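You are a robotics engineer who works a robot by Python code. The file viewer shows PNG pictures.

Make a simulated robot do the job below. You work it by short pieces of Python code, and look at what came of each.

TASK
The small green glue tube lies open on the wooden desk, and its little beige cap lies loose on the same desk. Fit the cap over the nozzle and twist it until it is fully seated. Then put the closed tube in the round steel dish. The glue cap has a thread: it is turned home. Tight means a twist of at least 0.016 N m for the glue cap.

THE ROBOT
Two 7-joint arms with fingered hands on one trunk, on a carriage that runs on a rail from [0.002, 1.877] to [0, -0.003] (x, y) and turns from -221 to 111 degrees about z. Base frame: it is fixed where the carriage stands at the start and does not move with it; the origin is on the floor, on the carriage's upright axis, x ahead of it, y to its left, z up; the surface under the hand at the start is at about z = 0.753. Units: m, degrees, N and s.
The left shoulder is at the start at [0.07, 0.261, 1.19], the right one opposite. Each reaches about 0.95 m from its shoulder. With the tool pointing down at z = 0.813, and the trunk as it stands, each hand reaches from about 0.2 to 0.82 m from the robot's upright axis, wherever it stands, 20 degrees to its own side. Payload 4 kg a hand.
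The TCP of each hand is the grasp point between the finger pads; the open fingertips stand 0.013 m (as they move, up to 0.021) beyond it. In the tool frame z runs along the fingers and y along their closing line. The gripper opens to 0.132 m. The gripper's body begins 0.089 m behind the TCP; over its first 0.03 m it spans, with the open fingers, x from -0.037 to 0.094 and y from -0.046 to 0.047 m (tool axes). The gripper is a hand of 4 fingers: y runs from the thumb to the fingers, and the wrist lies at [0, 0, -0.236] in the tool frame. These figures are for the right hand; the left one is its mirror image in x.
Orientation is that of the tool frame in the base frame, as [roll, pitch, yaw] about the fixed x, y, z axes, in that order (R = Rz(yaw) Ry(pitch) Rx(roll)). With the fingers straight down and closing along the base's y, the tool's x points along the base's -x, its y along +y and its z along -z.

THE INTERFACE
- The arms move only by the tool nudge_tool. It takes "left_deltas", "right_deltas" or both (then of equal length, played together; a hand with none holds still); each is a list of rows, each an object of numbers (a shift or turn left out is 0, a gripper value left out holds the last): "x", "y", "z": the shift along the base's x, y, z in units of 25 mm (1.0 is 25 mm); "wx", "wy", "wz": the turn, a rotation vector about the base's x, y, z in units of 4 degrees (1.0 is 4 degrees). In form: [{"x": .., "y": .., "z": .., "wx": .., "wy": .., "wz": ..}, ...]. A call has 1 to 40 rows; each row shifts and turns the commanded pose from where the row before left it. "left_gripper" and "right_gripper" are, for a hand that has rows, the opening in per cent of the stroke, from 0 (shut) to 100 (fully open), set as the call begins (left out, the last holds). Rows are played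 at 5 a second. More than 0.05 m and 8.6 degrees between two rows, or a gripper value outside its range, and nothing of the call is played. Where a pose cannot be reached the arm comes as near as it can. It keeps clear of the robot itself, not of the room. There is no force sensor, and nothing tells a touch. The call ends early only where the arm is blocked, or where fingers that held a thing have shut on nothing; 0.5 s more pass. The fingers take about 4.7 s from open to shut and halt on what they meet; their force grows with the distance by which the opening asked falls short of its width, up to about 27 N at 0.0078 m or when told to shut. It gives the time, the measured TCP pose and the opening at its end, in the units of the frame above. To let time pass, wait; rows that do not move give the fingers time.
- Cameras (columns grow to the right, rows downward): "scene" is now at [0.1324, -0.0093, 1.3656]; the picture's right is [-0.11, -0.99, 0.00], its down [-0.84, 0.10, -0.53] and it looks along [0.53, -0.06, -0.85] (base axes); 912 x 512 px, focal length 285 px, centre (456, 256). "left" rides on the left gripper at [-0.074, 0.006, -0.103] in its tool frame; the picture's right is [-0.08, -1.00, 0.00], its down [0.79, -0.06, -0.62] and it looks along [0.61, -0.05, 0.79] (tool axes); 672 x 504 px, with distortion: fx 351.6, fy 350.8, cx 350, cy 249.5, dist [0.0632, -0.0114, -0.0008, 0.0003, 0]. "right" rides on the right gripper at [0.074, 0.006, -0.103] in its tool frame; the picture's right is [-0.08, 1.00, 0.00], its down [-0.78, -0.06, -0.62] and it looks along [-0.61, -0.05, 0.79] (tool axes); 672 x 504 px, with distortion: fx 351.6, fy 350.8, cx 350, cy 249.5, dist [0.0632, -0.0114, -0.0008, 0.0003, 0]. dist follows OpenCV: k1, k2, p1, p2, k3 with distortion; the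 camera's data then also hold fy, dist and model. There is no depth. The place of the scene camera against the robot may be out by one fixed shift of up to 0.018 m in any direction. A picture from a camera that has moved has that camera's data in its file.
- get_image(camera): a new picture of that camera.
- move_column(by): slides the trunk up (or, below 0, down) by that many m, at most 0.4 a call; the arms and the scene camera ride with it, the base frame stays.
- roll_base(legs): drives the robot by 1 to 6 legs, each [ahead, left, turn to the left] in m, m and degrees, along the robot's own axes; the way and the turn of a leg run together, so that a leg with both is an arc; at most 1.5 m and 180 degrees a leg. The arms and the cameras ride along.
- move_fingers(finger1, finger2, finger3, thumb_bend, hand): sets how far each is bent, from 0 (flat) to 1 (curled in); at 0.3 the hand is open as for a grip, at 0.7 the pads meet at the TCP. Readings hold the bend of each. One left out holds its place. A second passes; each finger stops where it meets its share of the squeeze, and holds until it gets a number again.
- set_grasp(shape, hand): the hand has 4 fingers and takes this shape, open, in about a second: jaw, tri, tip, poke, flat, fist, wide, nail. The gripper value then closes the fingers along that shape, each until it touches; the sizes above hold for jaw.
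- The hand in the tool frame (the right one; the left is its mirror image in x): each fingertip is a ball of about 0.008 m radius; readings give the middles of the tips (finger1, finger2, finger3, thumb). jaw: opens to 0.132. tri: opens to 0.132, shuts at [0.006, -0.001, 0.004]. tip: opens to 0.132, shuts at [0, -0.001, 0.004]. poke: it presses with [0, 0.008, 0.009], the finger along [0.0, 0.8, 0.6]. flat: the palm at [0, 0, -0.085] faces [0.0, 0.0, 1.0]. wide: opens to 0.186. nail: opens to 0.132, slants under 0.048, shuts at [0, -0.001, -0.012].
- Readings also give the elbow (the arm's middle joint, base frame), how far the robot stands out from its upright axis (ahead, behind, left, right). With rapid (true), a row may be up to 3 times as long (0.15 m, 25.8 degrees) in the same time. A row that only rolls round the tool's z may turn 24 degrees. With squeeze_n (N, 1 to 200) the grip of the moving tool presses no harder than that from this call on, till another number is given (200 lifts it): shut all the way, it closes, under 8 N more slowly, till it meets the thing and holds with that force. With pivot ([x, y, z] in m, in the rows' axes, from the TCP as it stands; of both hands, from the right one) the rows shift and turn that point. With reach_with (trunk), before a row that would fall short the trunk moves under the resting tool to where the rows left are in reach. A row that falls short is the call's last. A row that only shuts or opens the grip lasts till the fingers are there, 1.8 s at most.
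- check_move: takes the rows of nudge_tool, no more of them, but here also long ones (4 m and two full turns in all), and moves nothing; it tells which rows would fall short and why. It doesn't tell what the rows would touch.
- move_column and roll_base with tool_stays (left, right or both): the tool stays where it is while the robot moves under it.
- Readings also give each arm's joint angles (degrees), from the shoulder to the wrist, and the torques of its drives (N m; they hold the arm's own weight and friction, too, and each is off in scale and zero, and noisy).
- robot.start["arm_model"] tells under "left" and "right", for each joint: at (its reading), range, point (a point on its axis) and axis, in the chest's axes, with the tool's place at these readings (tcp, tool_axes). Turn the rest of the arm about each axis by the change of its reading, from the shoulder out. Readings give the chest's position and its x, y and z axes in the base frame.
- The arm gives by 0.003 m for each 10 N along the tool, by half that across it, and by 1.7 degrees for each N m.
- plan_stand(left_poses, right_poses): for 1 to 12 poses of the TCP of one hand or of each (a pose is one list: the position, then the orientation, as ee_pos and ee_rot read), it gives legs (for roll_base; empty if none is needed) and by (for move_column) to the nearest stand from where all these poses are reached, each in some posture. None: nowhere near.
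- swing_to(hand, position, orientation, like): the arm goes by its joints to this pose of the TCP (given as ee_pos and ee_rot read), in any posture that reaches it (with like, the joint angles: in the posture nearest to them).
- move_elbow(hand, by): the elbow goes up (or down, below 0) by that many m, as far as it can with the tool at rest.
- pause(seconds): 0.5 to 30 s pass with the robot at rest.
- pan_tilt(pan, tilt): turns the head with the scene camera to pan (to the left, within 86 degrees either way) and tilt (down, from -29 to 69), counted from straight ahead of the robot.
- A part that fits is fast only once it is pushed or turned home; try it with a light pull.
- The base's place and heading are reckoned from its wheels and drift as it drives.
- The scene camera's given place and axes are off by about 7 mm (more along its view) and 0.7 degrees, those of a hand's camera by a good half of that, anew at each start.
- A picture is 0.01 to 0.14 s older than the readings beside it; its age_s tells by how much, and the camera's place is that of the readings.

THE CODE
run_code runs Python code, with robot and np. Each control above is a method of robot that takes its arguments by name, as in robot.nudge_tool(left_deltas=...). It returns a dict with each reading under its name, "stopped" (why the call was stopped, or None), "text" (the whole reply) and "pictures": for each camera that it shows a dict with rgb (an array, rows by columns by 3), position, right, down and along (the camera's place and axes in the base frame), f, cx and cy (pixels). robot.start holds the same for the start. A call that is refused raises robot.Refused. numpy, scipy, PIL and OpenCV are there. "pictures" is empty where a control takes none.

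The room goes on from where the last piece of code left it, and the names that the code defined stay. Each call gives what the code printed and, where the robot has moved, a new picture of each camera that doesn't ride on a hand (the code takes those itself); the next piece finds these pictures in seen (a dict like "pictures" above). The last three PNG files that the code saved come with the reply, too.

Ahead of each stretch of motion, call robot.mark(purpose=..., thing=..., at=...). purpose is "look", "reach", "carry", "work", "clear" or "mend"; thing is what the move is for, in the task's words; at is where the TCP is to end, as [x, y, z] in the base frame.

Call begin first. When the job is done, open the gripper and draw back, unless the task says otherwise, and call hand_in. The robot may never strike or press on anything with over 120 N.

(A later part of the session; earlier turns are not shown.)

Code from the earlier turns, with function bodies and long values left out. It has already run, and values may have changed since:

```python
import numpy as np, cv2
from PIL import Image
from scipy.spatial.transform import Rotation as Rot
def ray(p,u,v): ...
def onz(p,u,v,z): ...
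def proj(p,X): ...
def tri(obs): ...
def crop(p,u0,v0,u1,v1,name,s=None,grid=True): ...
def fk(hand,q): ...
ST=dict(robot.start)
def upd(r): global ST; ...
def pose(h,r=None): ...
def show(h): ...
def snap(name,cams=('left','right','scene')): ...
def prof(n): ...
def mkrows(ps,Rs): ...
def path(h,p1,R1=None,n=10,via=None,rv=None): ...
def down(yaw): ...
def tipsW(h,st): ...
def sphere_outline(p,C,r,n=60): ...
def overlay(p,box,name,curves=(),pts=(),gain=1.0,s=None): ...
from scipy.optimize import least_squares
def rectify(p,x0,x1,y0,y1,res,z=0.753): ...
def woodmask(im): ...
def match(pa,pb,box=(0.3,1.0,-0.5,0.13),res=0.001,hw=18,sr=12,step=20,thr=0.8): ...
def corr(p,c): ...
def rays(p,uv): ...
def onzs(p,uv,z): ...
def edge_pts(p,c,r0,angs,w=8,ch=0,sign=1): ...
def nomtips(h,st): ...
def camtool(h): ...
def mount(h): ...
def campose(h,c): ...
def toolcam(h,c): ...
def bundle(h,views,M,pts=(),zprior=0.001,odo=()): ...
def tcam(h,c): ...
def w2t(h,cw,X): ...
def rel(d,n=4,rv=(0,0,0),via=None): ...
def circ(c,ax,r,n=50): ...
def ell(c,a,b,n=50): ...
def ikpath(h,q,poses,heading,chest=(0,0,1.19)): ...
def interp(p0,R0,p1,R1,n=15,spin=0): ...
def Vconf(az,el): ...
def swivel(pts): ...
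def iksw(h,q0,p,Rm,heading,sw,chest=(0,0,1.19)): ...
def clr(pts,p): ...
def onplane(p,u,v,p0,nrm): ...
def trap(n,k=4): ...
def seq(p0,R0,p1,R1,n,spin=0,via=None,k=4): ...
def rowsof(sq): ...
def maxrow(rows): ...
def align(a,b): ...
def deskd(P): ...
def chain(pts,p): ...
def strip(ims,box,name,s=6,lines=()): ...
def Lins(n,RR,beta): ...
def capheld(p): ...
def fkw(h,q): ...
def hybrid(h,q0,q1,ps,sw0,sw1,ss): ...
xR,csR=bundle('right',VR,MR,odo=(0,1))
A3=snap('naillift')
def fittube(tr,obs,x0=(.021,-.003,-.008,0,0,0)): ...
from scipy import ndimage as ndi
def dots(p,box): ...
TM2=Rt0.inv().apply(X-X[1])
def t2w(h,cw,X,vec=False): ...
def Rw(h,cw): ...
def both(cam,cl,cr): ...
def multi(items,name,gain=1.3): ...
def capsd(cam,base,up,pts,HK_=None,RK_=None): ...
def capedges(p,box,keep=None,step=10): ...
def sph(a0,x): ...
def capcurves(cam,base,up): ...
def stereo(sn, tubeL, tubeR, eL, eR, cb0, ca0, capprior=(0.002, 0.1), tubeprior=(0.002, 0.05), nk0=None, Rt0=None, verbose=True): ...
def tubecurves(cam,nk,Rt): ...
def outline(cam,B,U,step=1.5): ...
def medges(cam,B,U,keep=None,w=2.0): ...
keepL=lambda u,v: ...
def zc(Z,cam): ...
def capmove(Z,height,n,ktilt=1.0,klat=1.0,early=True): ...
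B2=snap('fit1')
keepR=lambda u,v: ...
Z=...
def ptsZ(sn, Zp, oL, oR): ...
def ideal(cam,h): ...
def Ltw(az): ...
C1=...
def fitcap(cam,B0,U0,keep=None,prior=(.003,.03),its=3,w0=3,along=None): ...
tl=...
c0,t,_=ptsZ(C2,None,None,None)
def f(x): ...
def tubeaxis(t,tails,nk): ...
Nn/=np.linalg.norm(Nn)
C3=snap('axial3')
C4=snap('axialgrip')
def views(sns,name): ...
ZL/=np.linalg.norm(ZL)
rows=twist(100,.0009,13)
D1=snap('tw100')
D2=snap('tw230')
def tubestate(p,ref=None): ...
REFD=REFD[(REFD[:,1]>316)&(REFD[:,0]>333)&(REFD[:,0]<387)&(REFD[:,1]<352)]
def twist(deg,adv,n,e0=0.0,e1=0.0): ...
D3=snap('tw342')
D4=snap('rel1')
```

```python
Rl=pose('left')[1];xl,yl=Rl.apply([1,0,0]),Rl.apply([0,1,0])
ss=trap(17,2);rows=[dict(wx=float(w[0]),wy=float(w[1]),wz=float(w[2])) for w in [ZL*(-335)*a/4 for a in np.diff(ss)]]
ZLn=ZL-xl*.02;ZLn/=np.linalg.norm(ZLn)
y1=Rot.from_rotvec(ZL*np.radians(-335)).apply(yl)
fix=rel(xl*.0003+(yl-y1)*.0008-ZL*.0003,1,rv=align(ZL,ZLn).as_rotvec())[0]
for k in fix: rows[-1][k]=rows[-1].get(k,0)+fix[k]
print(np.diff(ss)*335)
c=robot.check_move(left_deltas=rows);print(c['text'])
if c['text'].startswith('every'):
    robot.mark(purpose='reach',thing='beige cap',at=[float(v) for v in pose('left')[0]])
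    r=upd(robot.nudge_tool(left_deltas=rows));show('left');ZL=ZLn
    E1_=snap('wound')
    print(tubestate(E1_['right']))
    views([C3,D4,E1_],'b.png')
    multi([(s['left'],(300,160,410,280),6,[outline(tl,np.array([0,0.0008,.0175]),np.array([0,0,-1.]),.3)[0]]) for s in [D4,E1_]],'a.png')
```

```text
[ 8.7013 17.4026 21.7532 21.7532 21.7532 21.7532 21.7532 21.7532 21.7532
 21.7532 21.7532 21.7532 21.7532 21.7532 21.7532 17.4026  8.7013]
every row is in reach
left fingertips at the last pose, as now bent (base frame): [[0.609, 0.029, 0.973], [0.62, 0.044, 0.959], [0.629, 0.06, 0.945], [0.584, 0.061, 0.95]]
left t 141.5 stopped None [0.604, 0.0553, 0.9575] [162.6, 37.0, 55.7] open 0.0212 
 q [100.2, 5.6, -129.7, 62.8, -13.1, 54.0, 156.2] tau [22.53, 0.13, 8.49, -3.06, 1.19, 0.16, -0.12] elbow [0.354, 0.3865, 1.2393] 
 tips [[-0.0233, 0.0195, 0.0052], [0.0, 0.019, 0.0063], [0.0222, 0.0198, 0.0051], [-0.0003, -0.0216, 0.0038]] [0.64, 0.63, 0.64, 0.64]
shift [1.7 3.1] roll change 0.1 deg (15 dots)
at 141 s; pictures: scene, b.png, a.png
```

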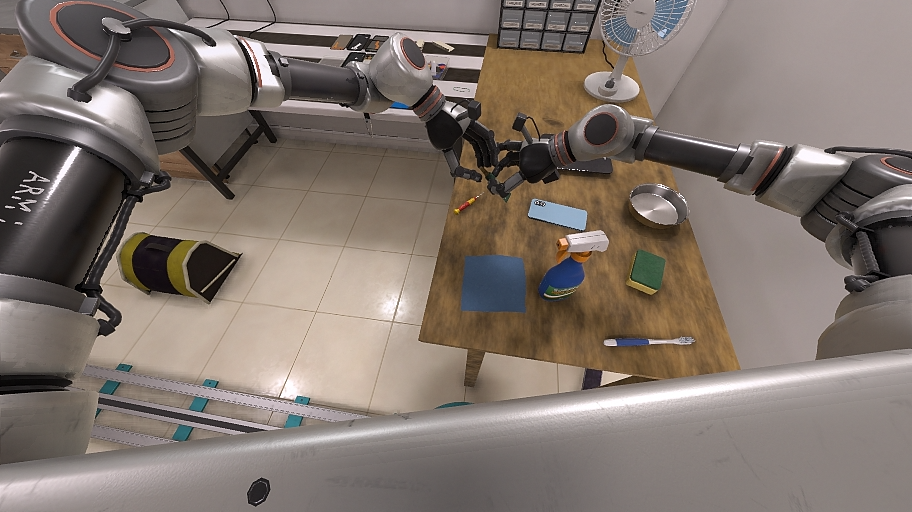

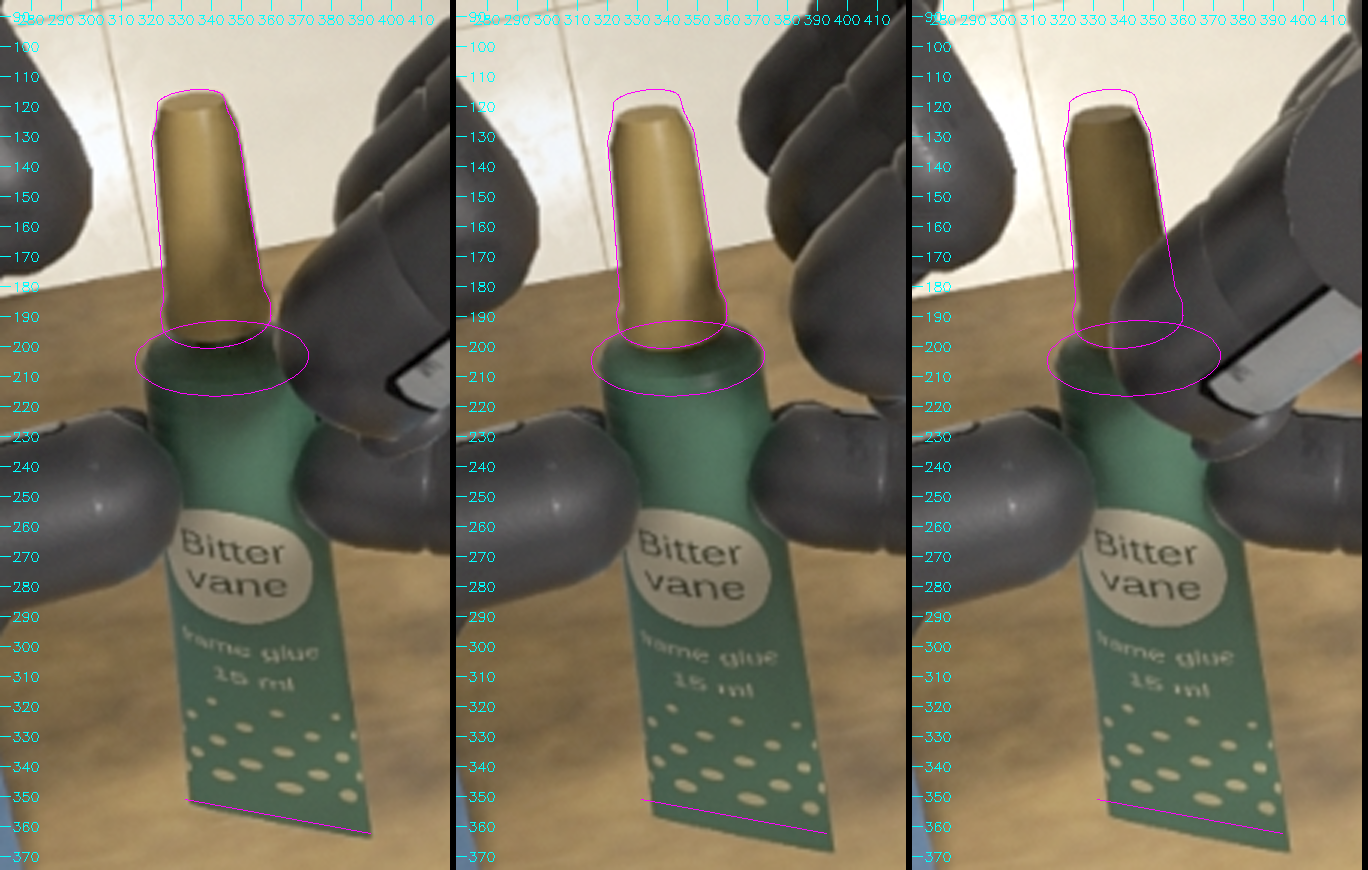

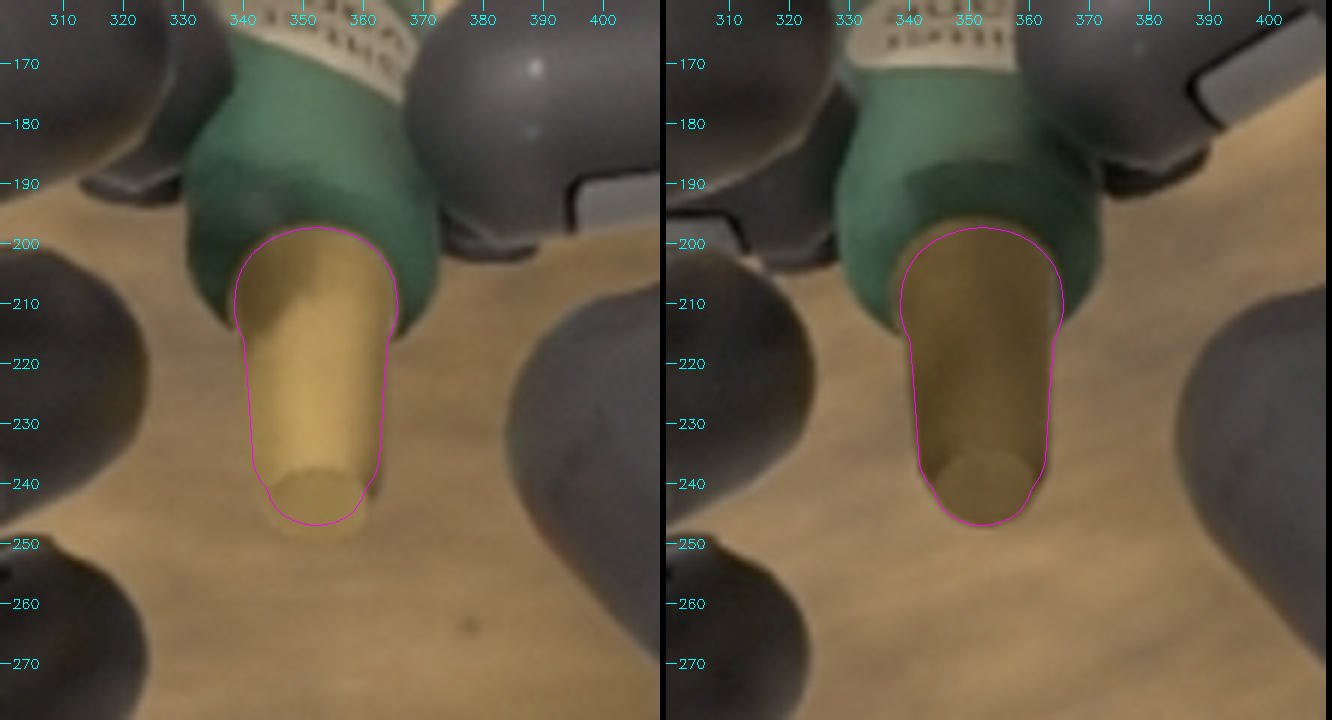

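```python
robot.mark(purpose='work',thing='beige cap',at=[float(v) for v in pose('left')[0]+ZL*.0015])
r=upd(robot.nudge_tool(left_deltas=[{}],left_gripper=0));show('left')
F0=snap('grip2');print(tubestate(F0['right']));FS=[F0]
def rollof(p): return float(tubestate(p).split('change')[1].split()[0])
for k,(deg,adv) in enumerate([(90,.0006),(80,.0003),(80,.0003),(80,.0003)]):
    r=upd(robot.nudge_tool(left_deltas=twist(deg,adv,12 if deg>80 else 11,.0008,.0008)));show('left')
    s_=snap('tw2_%d'%k);FS.append(s_);print(tubestate(s_['right']),ST['right_opening'])
    if ST['stopped'] or abs(rollof(s_['right']))>2.5: break
multi([(s['right'],(290,100,410,380),2,ideal(t,-.0032)+tubecurves(t,Z['nk'],Z['Rt'])[3:5]) for s in FS],'b.png')
multi([(s['left'],(320,175,390,265),4,[outline(tl,np.array([0,0.0008,.0175]),np.array([0,0,-1.]),.3)[0]]) for s in FS],'a.png')
```

```text
left t 143.2 stopped None [0.604, 0.0553, 0.9575] [162.3, 37.1, 55.5] open 0.0023 
 q [100.2, 5.7, -129.6, 62.8, -13.1, 53.9, 156.0] tau [23.28, 0.22, 8.18, -2.69, 1.14, 0.11, 0.06] elbow [0.354, 0.3865, 1.2393] 
 tips [[-0.0226, 0.0048, 0.0045], [0.0002, 0.0115, 0.0062], [0.0233, 0.0048, 0.0048], [0.0005, -0.0106, 0.0028]] [0.71, 0.68, 0.71, 0.69]
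shift [1.9 3.4] roll change 0.2 deg (15 dots)
left t 146.0 stopped None [0.6052, 0.0555, 0.9574] [141.6, -13.8, -24.0] open 0.0022 
 q [92.0, 8.0, -113.1, 58.0, -33.0, 60.3, 75.2] tau [22.81, -0.77, 8.79, -1.73, 1.1, 0.08, 0.0] elbow [0.3511, 0.3966, 1.1883] 
 tips [[-0.0226, 0.0048, 0.0045], [-0.0008, 0.0114, 0.0063], [0.0233, 0.0048, 0.0048], [0.0005, -0.0106, 0.0028]] [0.71, 0.68, 0.72, 0.69]
shift [2.6 2.3] roll change 0.1 deg (15 dots) 0.0102
left t 148.6 stopped None [0.6058, 0.0538, 0.9582] [-170.3, -39.1, -112.5] open 0.0023 
 q [86.5, 8.2, -101.4, 55.3, -45.7, 65.4, -0.5] tau [23.3, -1.52, 8.86, 0.13, 1.3, 0.07, -0.03] elbow [0.351, 0.3934, 1.1623] 
 tips [[-0.0226, 0.0048, 0.0045], [-0.0008, 0.0114, 0.0063], [0.0233, 0.0048, 0.0048], [0.0005, -0.0106, 0.0028]] [0.71, 0.68, 0.72, 0.69]
shift [2.7 2.9] roll change -0.1 deg (15 dots) 0.0102
left t 151.1 stopped None [0.604, 0.0534, 0.9584] [-140.1, 1.1, 171.8] open 0.0027 
 q [81.9, 8.3, -91.1, 54.9, -56.7, 69.2, -76.5] tau [23.71, -1.69, 8.3, 1.46, 1.3, 0.15, 0.08] elbow [0.3484, 0.3949, 1.1397] 
 tips [[-0.0226, 0.0048, 0.0045], [-0.0008, 0.0114, 0.0063], [0.0233, 0.0048, 0.0048], [0.0005, -0.0106, 0.0028]] [0.71, 0.68, 0.72, 0.69]
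shift [2.2 4.1] roll change 2.5 deg (14 dots) 0.0103
left t 153.7 stopped None [0.6045, 0.0541, 0.956] [-173.4, 40.0, 93.8] open 0.0022 
 q [78.7, 8.0, -84.0, 54.4, -63.2, 72.3, -155.1] tau [22.79, -1.58, 8.24, 2.96, 1.35, 0.1, -0.01] elbow [0.3462, 0.3934, 1.1213] 
 tips [[-0.0225, 0.0067, 0.0047], [-0.0008, 0.0114, 0.0063], [0.0225, 0.0056, 0.0041], [-0.0002, -0.0118, 0.0041]] [0.71, 0.68, 0.71, 0.69]
shift [-0.2 -4.4] roll change -2.1 deg (6 dots) 0.0099
at 154 s; pictures: scene, b.png, a.png
```

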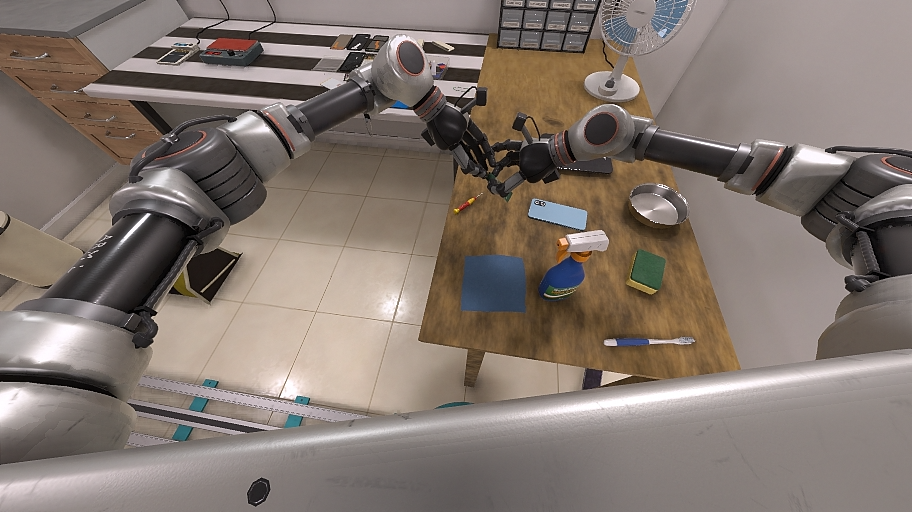

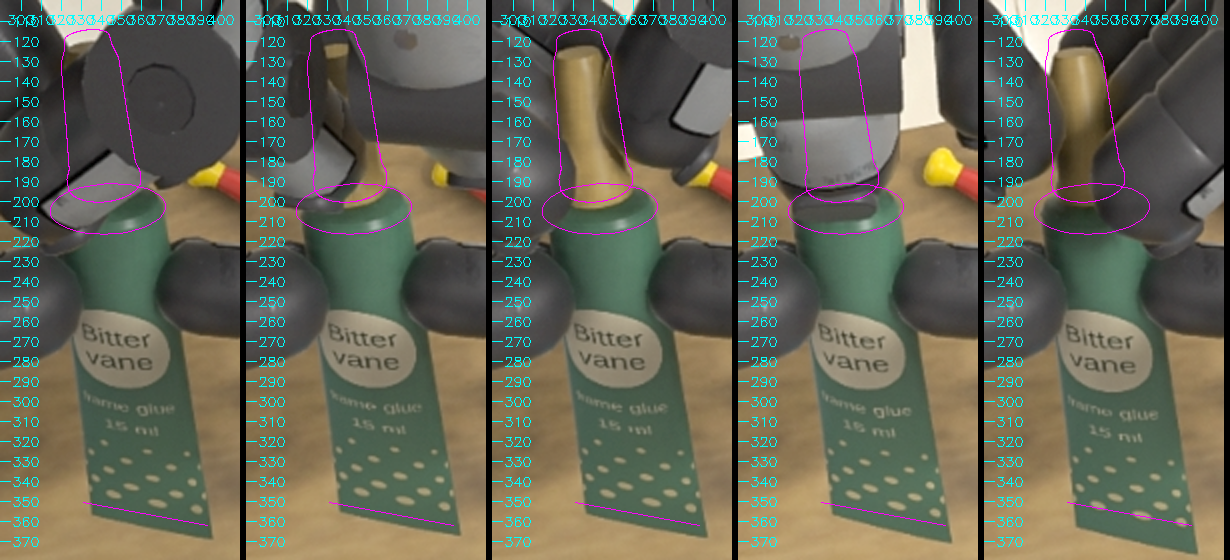

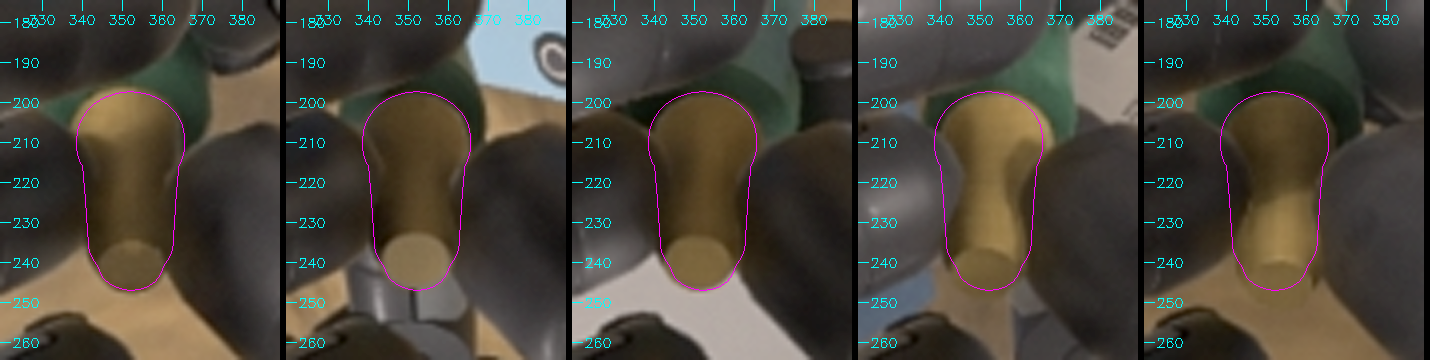

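```python
def label_c(p):
    im=cv2.resize(p['rgb'][245:305,318:385],None,fx=4,fy=4,interpolation=cv2.INTER_CUBIC).astype(float)
    m=(im[...,0]>im[...,1]*0.98)&(im[...,0]>im[...,2]*1.12);m=ndi.binary_opening(m,iterations=3);m=ndi.binary_fill_holes(ndi.binary_closing(m,iterations=4));lab,n=ndi.label(m);m=lab==lab[112,120]
    y,x=ndi.center_of_mass(m);return np.array([(x+.5)/4-.5+318,(y+.5)/4-.5+245])
for nm,s_ in [('C3',C3),('D4',D4),('F2',FS[2]),('F3',FS[3]),('F4',FS[4])]: print(nm,label_c(s_['right']).round(2))
multi([(s['right'],(312,108,378,226),5) for s in [C3,D4,FS[2],FS[4]]],'a.png',gain=1.6)
multi([(s['right'],(325,312,403,382),4) for s in [D4,FS[2],FS[3],FS[4]]],'b.png',gain=1.4)
```

```text
C3 [344.47 275.19]
D4 [344.56 275.69]
F2 [344.59 275.97]
F3 [343.84 276.72]
F4 [344.65 276.9 ]
at 154 s; pictures: a.png, b.png
```

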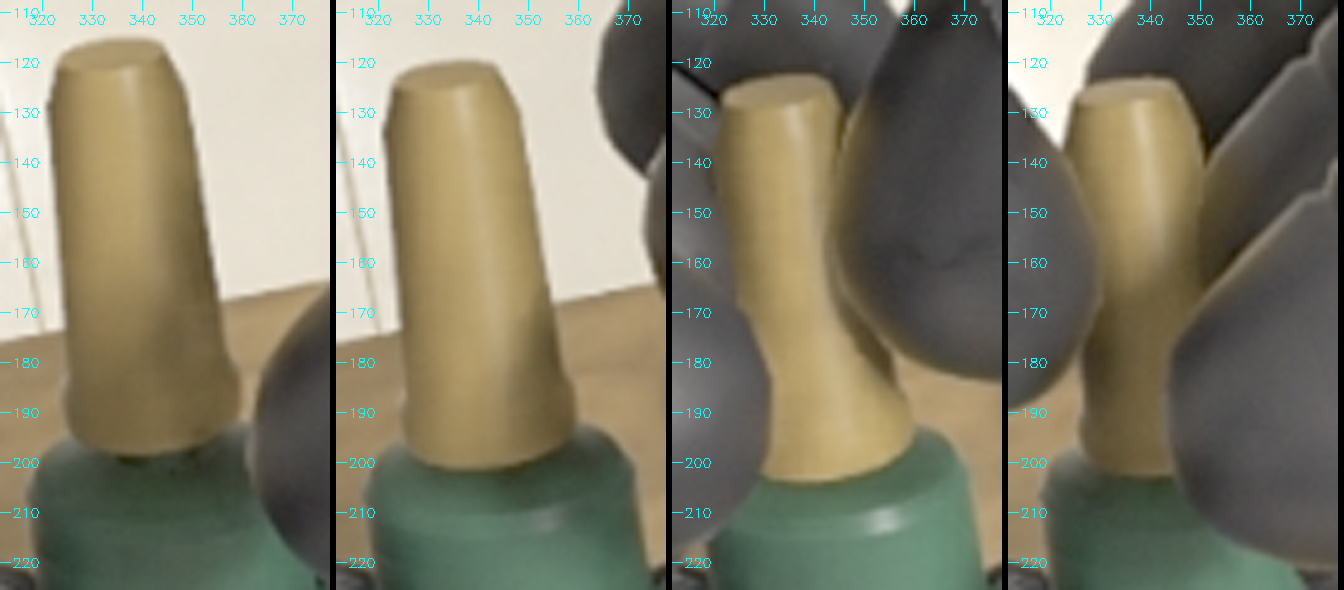

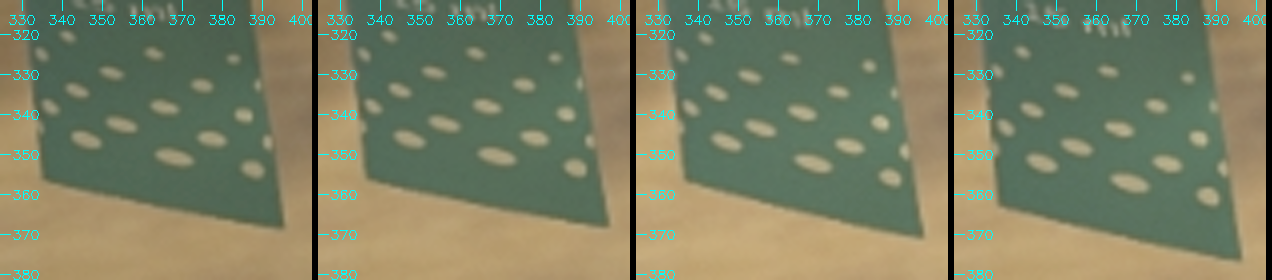

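```python
def tubepose(p,x0,verbose=True):
    x=np.array(x0,float);dd=dots(p,(322,310,404,372));lc=label_c(p)
    for it in range(4):
        uv=proj(t,x[:3]+Rot.from_rotvec(x[3:]).apply(TM2[4:]));m=np.array([dd[np.linalg.norm(dd-q,axis=1).argmin()] for q in uv]);ok=np.linalg.norm(m-uv-np.median(m-uv,0),axis=1)<2.5
        def f(y):
            Rm=Rot.from_rotvec(y[3:]);pin=y[:3]+Rm.apply([-.0216,0,0])
            return np.r_[(proj(t,y[:3]+Rm.apply(TM2[4:]))-m)[ok].ravel()/.2,(proj(t,y[:3]+Rm.apply(LAB))[0]-lc)/.3,(pin[2]+.0067)/.0003]
        x=least_squares(f,x,x_scale=[.001]*3+[.02]*3).x
    if verbose: print('neck',x[:3],'rpy',Rot.from_rotvec(x[3:]).as_euler('xyz',degrees=True).round(1),ok.sum())
    return x
x3=np.r_[.0216,-.0028,-.0071,Rot.from_euler('xyz',[-14.97,1.06,-.76],degrees=True).as_rotvec()]
R3_=Rot.from_rotvec(x3[3:]);LAB=R3_.inv().apply(onplane(t,*label_c(A3['right']),x3[:3]+R3_.apply([0,0,-.0045]),R3_.apply([0,0,1]))-x3[:3]);print(LAB)
def guess(r_,p_,y_):
    Rm=Rot.from_euler('xyz',[r_,p_,y_],degrees=True);return np.r_[np.array([0,-.0025,-.0067])+Rm.apply([.0216,0,0]),Rm.as_rotvec()]
def capheight(p,x,keep=None,h0=-.004):
    a=Rot.from_rotvec(x[3:]).apply([1,0,0]);B=x[:3]+a*h0;U=a
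    for it in range(3):
        e=medges(tcam('right',p),B,U,keep,w=3.5 if it==0 else 2)
        s=least_squares(lambda y:np.r_[capsd(t,x[:3]+a*y[0]+[0,y[1],0],sph(a,y[2:]),e)/.4,y[1]/.0005,y[2:]/.03],[h0,0,0,0],x_scale=.001,loss='soft_l1');y=s.x;B=x[:3]+a*y[0]+[0,y[1],0];U=sph(a,y[2:])
    return round(y[0]*1e3,2)
XS={}
for nm,s_,g,keep,h0 in [('C3',C3,(-16,-.5,-1),None,-.003),('D4',D4,(-16,-2,-1.6),None,-.004),('F2',FS[2],(-16,-2,-2),lambda u,v:v<134 or (v>190 and u>333),-.005),('F3',FS[3],(-19,-2.5,-2),None,None),('F4',FS[4],(-19,-5,-2),lambda u,v:v<134 or (v>192 and u<342),-.005)]:
    print(nm,end=' ');XS[nm]=tubepose(s_['right'],guess(*g))
    if h0: print('   cap mouth mm',capheight(s_['right'],XS[nm],keep,h0))
robot.mark(purpose='reach',thing='beige cap',at=[float(v) for v in pose('left')[0]])
r=upd(robot.nudge_tool(left_deltas=[{}],left_gripper=17))
ss=trap(6,1);r=upd(robot.nudge_tool(left_deltas=[dict(wx=float(w[0]),wy=float(w[1]),wz=float(w[2])) for w in [ZL*(-100)*a/4 for a in np.diff(ss)]]));show('left')
G1=snap('wound2');XS['G1']=tubepose(G1['right'],XS['F4'])
views([FS[4],G1],'b.png')
multi([(s['left'],(300,160,410,280),6,[outline(tl,np.array([0,0.0008,.0175]),np.array([0,0,-1.]),.3)[0]]) for s in [G1]],'a.png')
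```

```text
[-0.0345 -0.0013 -0.0045]
C3 neck [ 0.0215 -0.0028 -0.006 ] rpy [-16.7  -1.5  -1.2] 12
   cap mouth mm -2.85
D4 neck [ 0.0214 -0.0032 -0.0052] rpy [-18.2  -3.6  -2. ] 12
   cap mouth mm -4.24
F2 neck [ 0.0213 -0.0035 -0.0053] rpy [-18.3  -3.4  -2.7] 12
   cap mouth mm -5.27
F3 neck [ 0.021  -0.0036 -0.0052] rpy [-21.2  -3.9  -2.6] 12
F4 neck [ 0.021 -0.003 -0.004] rpy [-20.4  -6.7  -2. ] 12
   cap mouth mm -5.62
left t 156.7 stopped None [0.604, 0.0536, 0.9572] [-141.2, -11.6, -172.6] open 0.0215 
 q [83.6, 8.6, -94.7, 55.6, -52.9, 67.5, -57.4] tau [22.96, -1.98, 9.2, 0.26, 1.39, 0.06, 0.06] elbow [0.3511, 0.3997, 1.1446] 
 tips [[-0.0227, 0.0195, 0.0043], [0.0002, 0.0198, 0.006], [0.023, 0.0191, 0.005], [0.0001, -0.0208, 0.0042]] [0.63, 0.63, 0.63, 0.63]
neck [ 0.0211 -0.0031 -0.0042] rpy [-18.9  -6.2  -2.3] 12
at 157 s; pictures: scene, b.png, a.png
```

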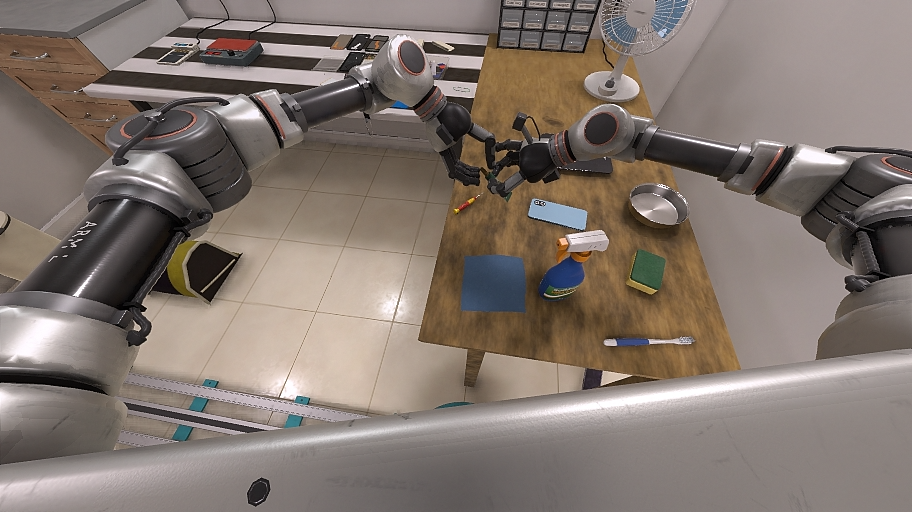

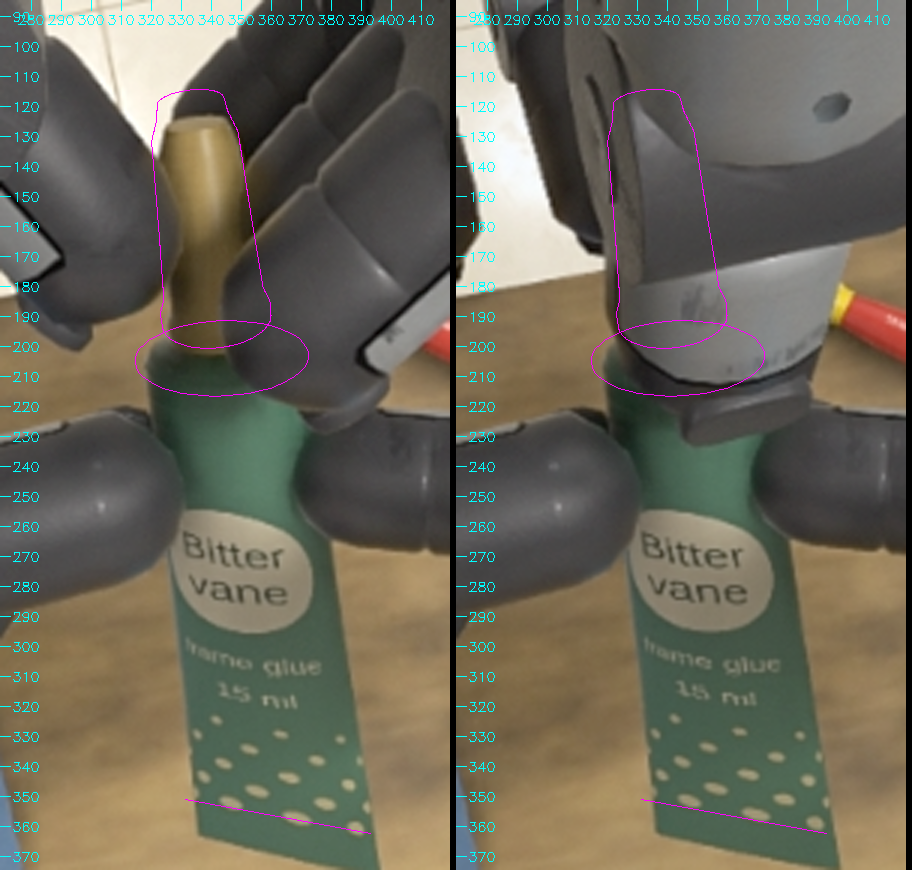

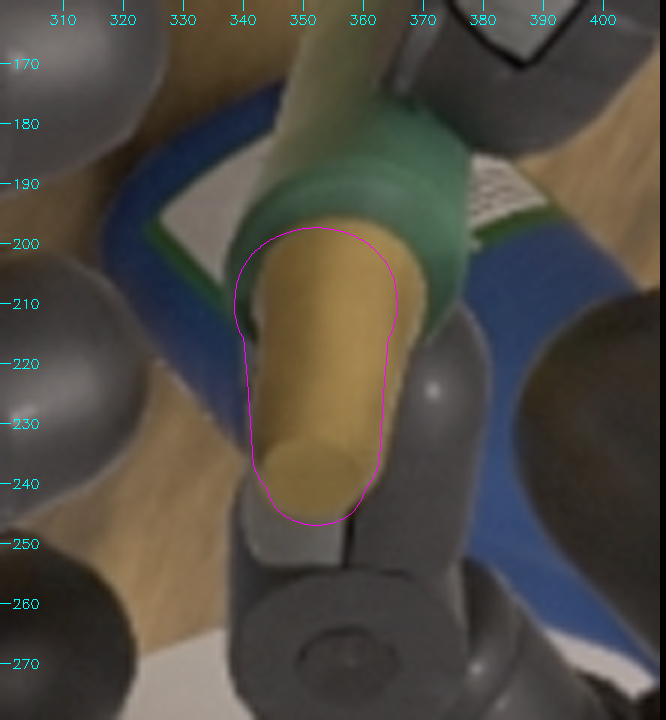

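```python
robot.mark(purpose='work',thing='beige cap',at=[float(v) for v in pose('left')[0]])
d=pose('left')[1].apply([-.0005,-.0006,0])
r=upd(robot.nudge_tool(left_deltas=rel(d,1)+[{}]*6,left_gripper=0,squeeze_n=12));show('left')
G2=snap('grip3');x=tubepose(G2['right'],XS['G1']);GS=[G2]
r0=Rot.from_rotvec(x[3:]).as_euler('xyz',degrees=True)[0]
for k in range(3):
    r=upd(robot.nudge_tool(left_deltas=twist(15,0,3,.0008,.0008)));show('left')
    s_=snap('tw3_%d'%k);GS.append(s_);x=tubepose(s_['right'],x);print(ST['right_opening'],ST['right_fingertips'])
    if ST['stopped'] or abs(Rot.from_rotvec(x[3:]).as_euler('xyz',degrees=True)[0]-r0)>7 or ST['right_opening']<.0085: break
multi([(s['right'],(290,100,420,390),2,ideal(t,-.0032)+tubecurves(t,Z['nk'],Z['Rt'])[3:5]) for s in GS],'b.png')
multi([(s['left'],(320,175,390,265),4,[outline(tl,np.array([0,0.0008,.0175]),np.array([0,0,-1.]),.3)[0]]) for s in GS],'a.png')
```

```text
left t 159.2 stopped None [0.604, 0.0527, 0.9569] [-141.3, -11.4, -173.0] open 0.0003 
 q [83.7, 8.4, -94.7, 55.4, -53.0, 67.6, -57.6] tau [23.05, -1.76, 9.11, 0.54, 1.4, 0.14, 0.03] elbow [0.3502, 0.396, 1.1408] 
 tips [[-0.0234, 0.0005, 0.0025], [0.0002, 0.0118, 0.006], [0.0235, 0.0014, 0.0039], [0.0, -0.0095, 0.0036]] [0.73, 0.67, 0.73, 0.69]
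neck [ 0.0211 -0.0033 -0.0045] rpy [-17.2  -5.7  -2.9] 12
left t 160.1 stopped None [0.6039, 0.0532, 0.9568] [-139.8, -2.0, 175.7] open 0.0002 
 q [82.8, 8.5, -92.8, 55.4, -54.9, 68.3, -71.7] tau [23.19, -0.98, 8.89, 0.32, 1.3, 0.01, -0.09] elbow [0.3492, 0.3977, 1.1417] 
 tips [[-0.0234, 0.0005, 0.0025], [-0.0005, 0.0118, 0.0078], [0.0235, 0.0014, 0.0039], [0.0, -0.0095, 0.0036]] [0.73, 0.67, 0.73, 0.69]
neck [ 0.0208 -0.003  -0.0039] rpy [-20.9  -7.2  -1.9] 12
0.0103 [[0.0229, 0.0782, 0.0031], [-0.0001, 0.0122, -0.0114], [-0.0231, 0.0778, 0.0027], [-0.0004, -0.0171, -0.0122]]
left t 161.3 stopped None [0.605, 0.0536, 0.9562] [-140.6, 7.7, 164.3] open 0.0002 
 q [82.0, 8.6, -91.0, 55.6, -56.9, 68.8, -86.1] tau [23.26, -1.12, 8.71, 0.3, 1.22, -0.11, -0.03] elbow [0.3492, 0.398, 1.138] 
 tips [[-0.0234, 0.0005, 0.0025], [-0.0001, 0.0113, 0.0056], [0.0235, 0.0014, 0.0039], [0.0, -0.0095, 0.0036]] [0.73, 0.67, 0.73, 0.69]
neck [ 0.0203 -0.0026 -0.0036] rpy [-27.4  -8.1  -0.2] 12
0.0104 [[0.0229, 0.0782, 0.0031], [0.0, 0.0113, -0.0119], [-0.0231, 0.0778, 0.0027], [0.0, -0.0185, -0.0119]]
at 161 s; pictures: scene, b.png, a.png
```

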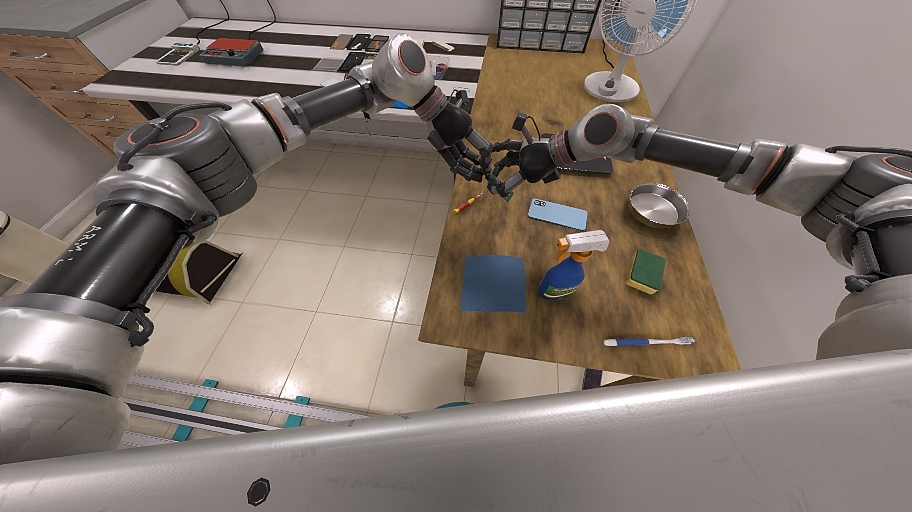

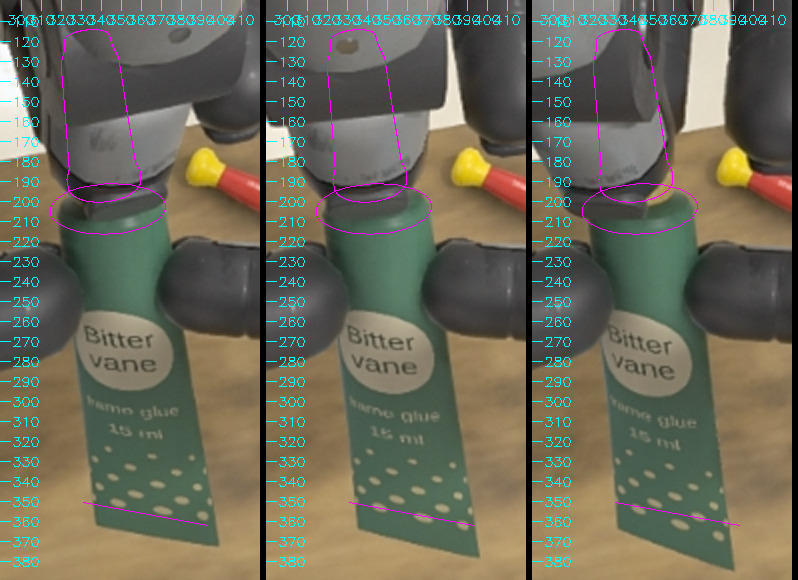

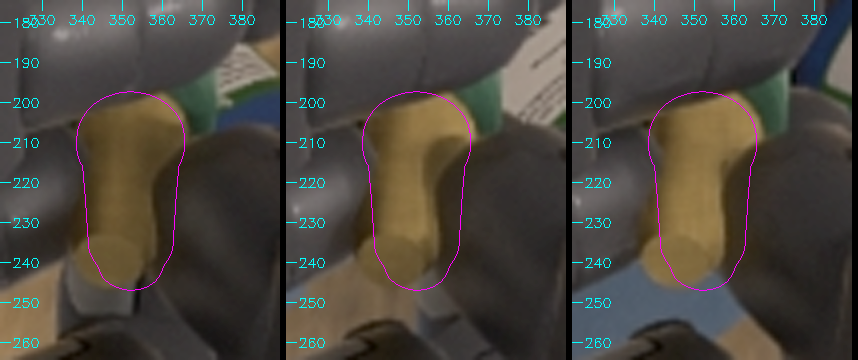

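```python
r=upd(robot.nudge_tool(left_deltas=[{},{},{}]+rel(-ZL*.002,3),squeeze_n=6));show('left')
H1=snap('pull');xp=tubepose(H1['right'],x);print(label_c(GS[-1]['right']),label_c(H1['right']),ST['right_opening'])
robot.mark(purpose='clear',thing='beige cap',at=[float(v) for v in pose('left')[0]-ZL*.04])
r=upd(robot.nudge_tool(left_deltas=[{}],left_gripper=25))
r=upd(robot.nudge_tool(left_deltas=rel(-ZL*.04,5)));show('left');show('right')
H2=snap('closed');xc=tubepose(H2['right'],xp);print('cap mouth mm',capheight(H2['right'],xc,None,-.0055))
multi([(s['right'],(290,100,420,390),3) for s in [GS[-1],H1,H2]],'b.png')
multi([(B2['right'],(305,140,380,226),6),(C1['right'],(305,108,380,226),6),(H2['right'],(305,108,380,226),6)],'a.png',gain=1.5)
```

```text
left t 162.9 stopped None [0.6053, 0.0544, 0.9589] [-140.6, 7.7, 164.3] open 0.0 
 q [82.1, 8.7, -90.9, 55.5, -56.8, 69.0, -86.2] tau [24.13, -1.84, 9.46, 0.53, 1.58, -0.28, 0.02] elbow [0.3517, 0.3968, 1.1393] 
 tips [[-0.0223, 0.0045, 0.0036], [0.0002, 0.0109, 0.0059], [0.0228, 0.0049, 0.005], [-0.0002, -0.0109, 0.0035]] [0.72, 0.68, 0.71, 0.69]
neck [ 0.0205 -0.0026 -0.0043] rpy [-25.1  -6.2  -0.7] 12
[342.1422 278.2106] [342.9881 277.84  ] 0.0104
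left t 166.0 stopped None [0.6068, 0.0781, 0.9883] [-140.6, 8.0, 164.1] open 0.0309 
 q [84.4, 11.1, -89.7, 56.1, -55.9, 72.2, -86.3] tau [23.96, -1.71, 9.25, 0.73, 1.37, 0.02, -0.08] elbow [0.3449, 0.4119, 1.1569] 
 tips [[-0.0231, 0.0239, 0.0049], [-0.0001, 0.0244, 0.0058], [0.0234, 0.0242, 0.0057], [0.0001, -0.0267, 0.0043]] [0.6, 0.6, 0.6, 0.61]
right t 166.0 stopped None [0.6037, 0.0352, 0.9307] [-179.3, -50.9, 82.2] open 0.0095 
 q [70.4, 54.3, -85.9, 97.1, -70.0, 36.1, -132.9] tau [20.01, 2.29, 9.7, 1.3, 1.02, -0.5, 0.13] elbow [0.4339, -0.4406, 1.1115] 
 tips [[0.0229, 0.0782, 0.0031], [0.0, 0.013, -0.0101], [-0.0231, 0.0778, 0.0027], [0.001, -0.0172, -0.0131]] [0.26, 0.72, 0.27, 0.55]
neck [ 0.0211 -0.0028 -0.0042] rpy [-15.2  -6.   -2.7] 12
cap mouth mm -5.59
at 166 s; pictures: scene, b.png, a.png
```

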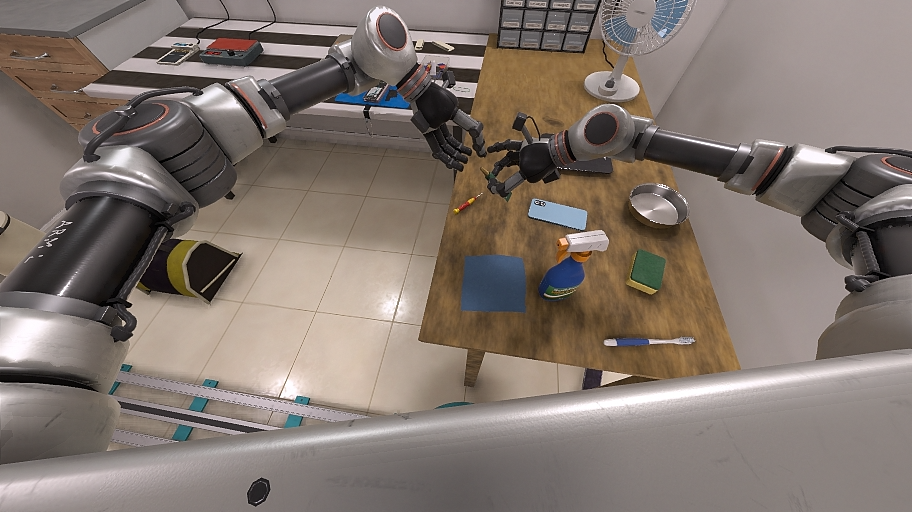

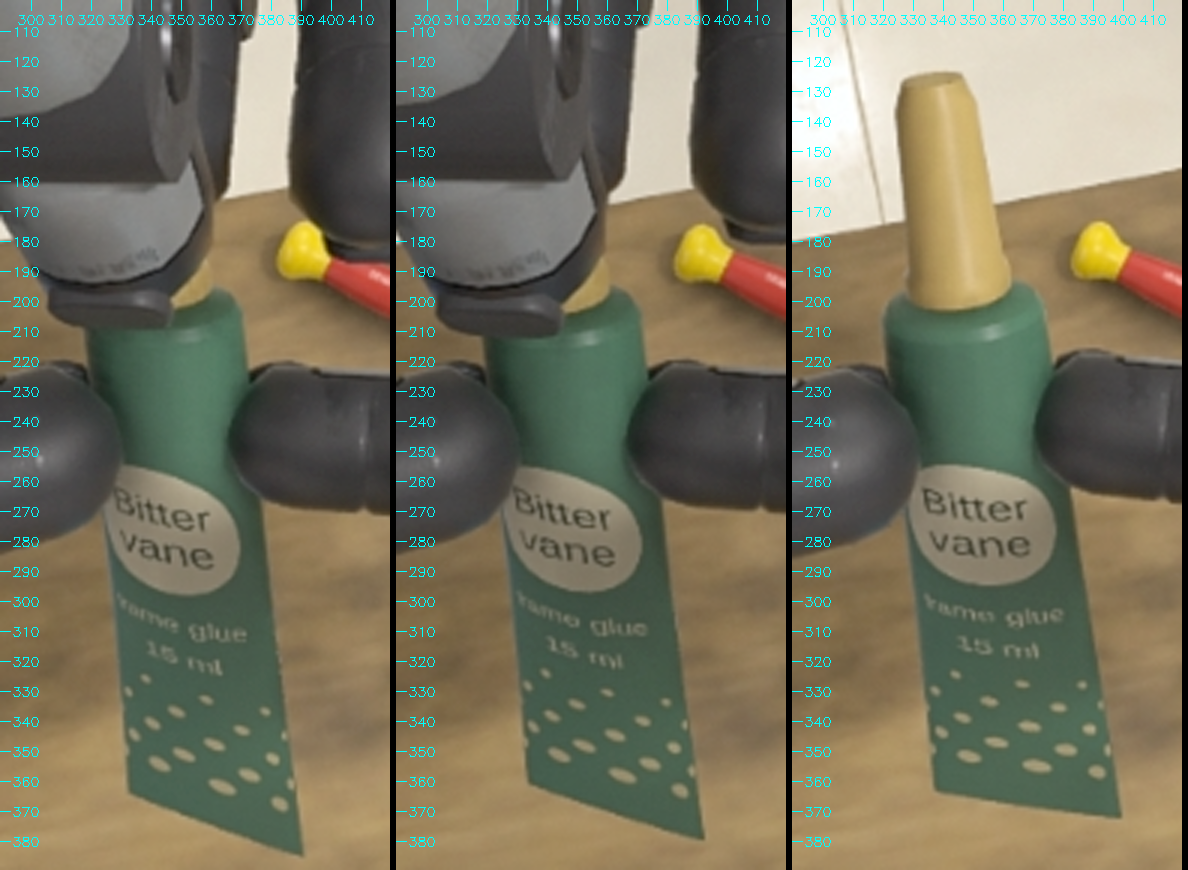

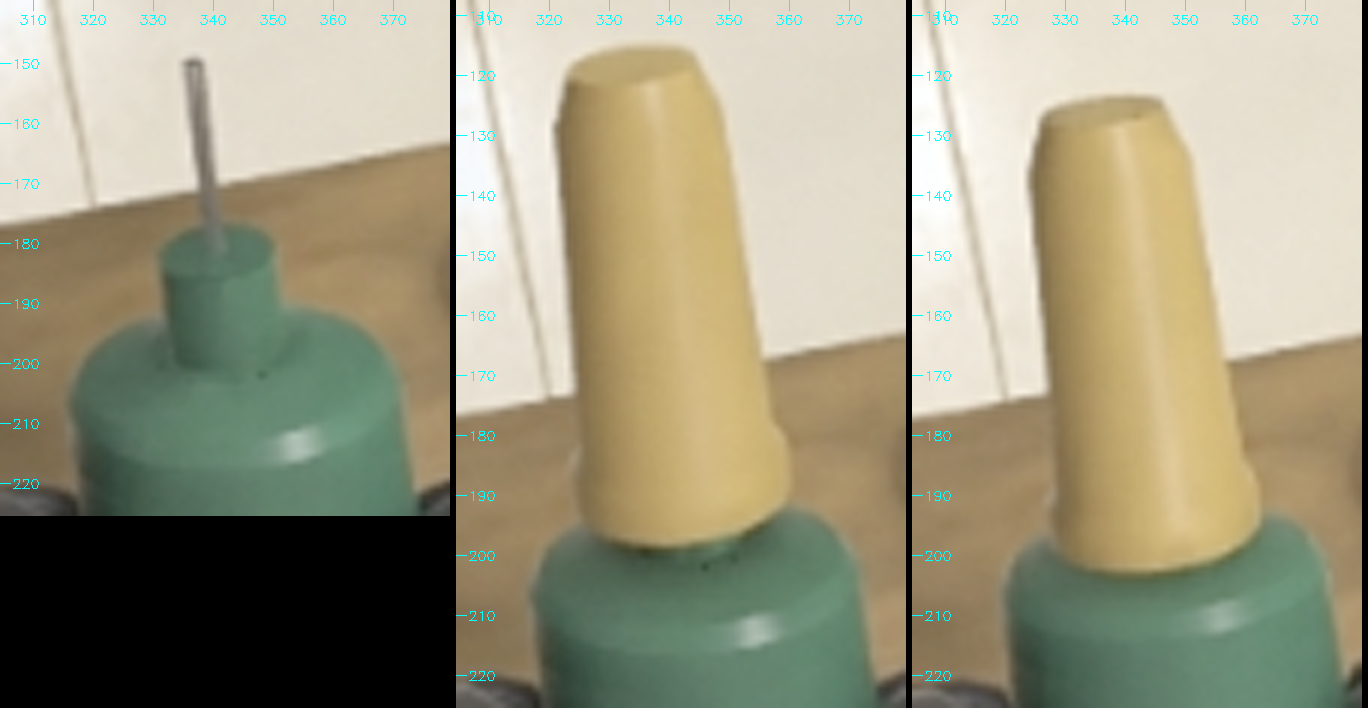

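```python
c0_,c1_=csR[0],csR[1]
ctr,er=tri([(c0_,315,274),(c1_,111.5,181.5)]);print(ctr,er,onz(c0_,315,274,.755),onz(c1_,111.5,181.5,.755))
Cd=onz(c0_,315,274,.755)
rim=np.array([(244.5,287),(380.7,288),(313,237.3),(313,335.3),(260,254.5),(366,258),(262,318.5),(364,319.5)])
def f(x): 
    X=onzs(c0_,rim,.753+x[0]);return np.linalg.norm(X[:,:2]-Cd[:2],axis=1)-x[1]
s=least_squares(f,[.03,.078]);print('rim h,r',s.x,s.fun);DH,DR=s.x
fl=onzs(c0_,np.array([(261,270),(369,272),(315,310)]),.755);DF=np.linalg.norm(fl[:,:2]-Cd[:2],axis=1);print('floor r',DF)
overlay(csR[2],(0,60,300,300),'a.png',[proj(csR[2],circ(np.r_[Cd[:2],.753+DH],[0,0,1],DR)),proj(csR[2],circ(Cd,[0,0,1],DF.mean()))])
for nm,uv,xx in [('f2 DIP',(224,237),-.0105),('f2 PIP',(118,297),-.0115),('th DIP',(490,250),-.012),('th PIP',(600,328),-.0135),('idle PIP',(0,237),-.0345)]: print(nm,onplane(tl,*uv,[xx,0,0],[1,0,0]))
for nm,uv,xx in [('f2 DIP',(1137-672,229),.0105),('f2 PIP',(1245-672,281),.0115),('th DIP',(901-672,244),.012),('th PIP',(785-672,321),.0135),('idle PIP',(1345-672,208),.0345),('idle DIP',(1320-672,142),.0335)]: print('now',nm,onplane(t,*uv,[xx,0,0],[1,0,0]))
for nm,uv,xx in [('idle5N PIP',(57,222),-.0345),('idle5N DIP',(52,159),-.0335)]: print(nm,onplane(tl,*uv,[xx,0,0],[1,0,0]))
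Image.fromarray(np.hstack([H2['left']['rgb'],H2['right']['rgb']])).save('c.png')
```

```text
[ 0.7308 -0.4239  0.7629] [0.0005703234323145487, 0.000570323432314733] [ 0.7372 -0.4251  0.755 ] [ 0.7365 -0.4291  0.755 ]
rim h,r [0.0333 0.0781] [-0.0006  0.0001  0.0009  0.0003 -0.0012  0.0005  0.0012 -0.0011]
floor r [0.0651 0.0663 0.0651]
f2 DIP [-0.0105  0.0394 -0.0208]
f2 PIP [-0.0115  0.055  -0.0473]
th DIP [-0.012  -0.0399 -0.0202]
th PIP [-0.0135 -0.0554 -0.0498]
idle PIP [-0.0345  0.0612 -0.0567]
now f2 DIP [ 0.0105  0.032  -0.0201]
now f2 PIP [ 0.0115  0.0492 -0.0442]
now th DIP [ 0.012  -0.0356 -0.0221]
now th PIP [ 0.0135 -0.0529 -0.0502]
now idle PIP [ 0.0345  0.0544 -0.0512]
now idle DIP [ 0.0335  0.0686 -0.023 ]
idle5N PIP [-0.0345  0.056  -0.0515]
idle5N DIP [-0.0335  0.073  -0.0261]
at 166 s; pictures: a.png, c.png
```

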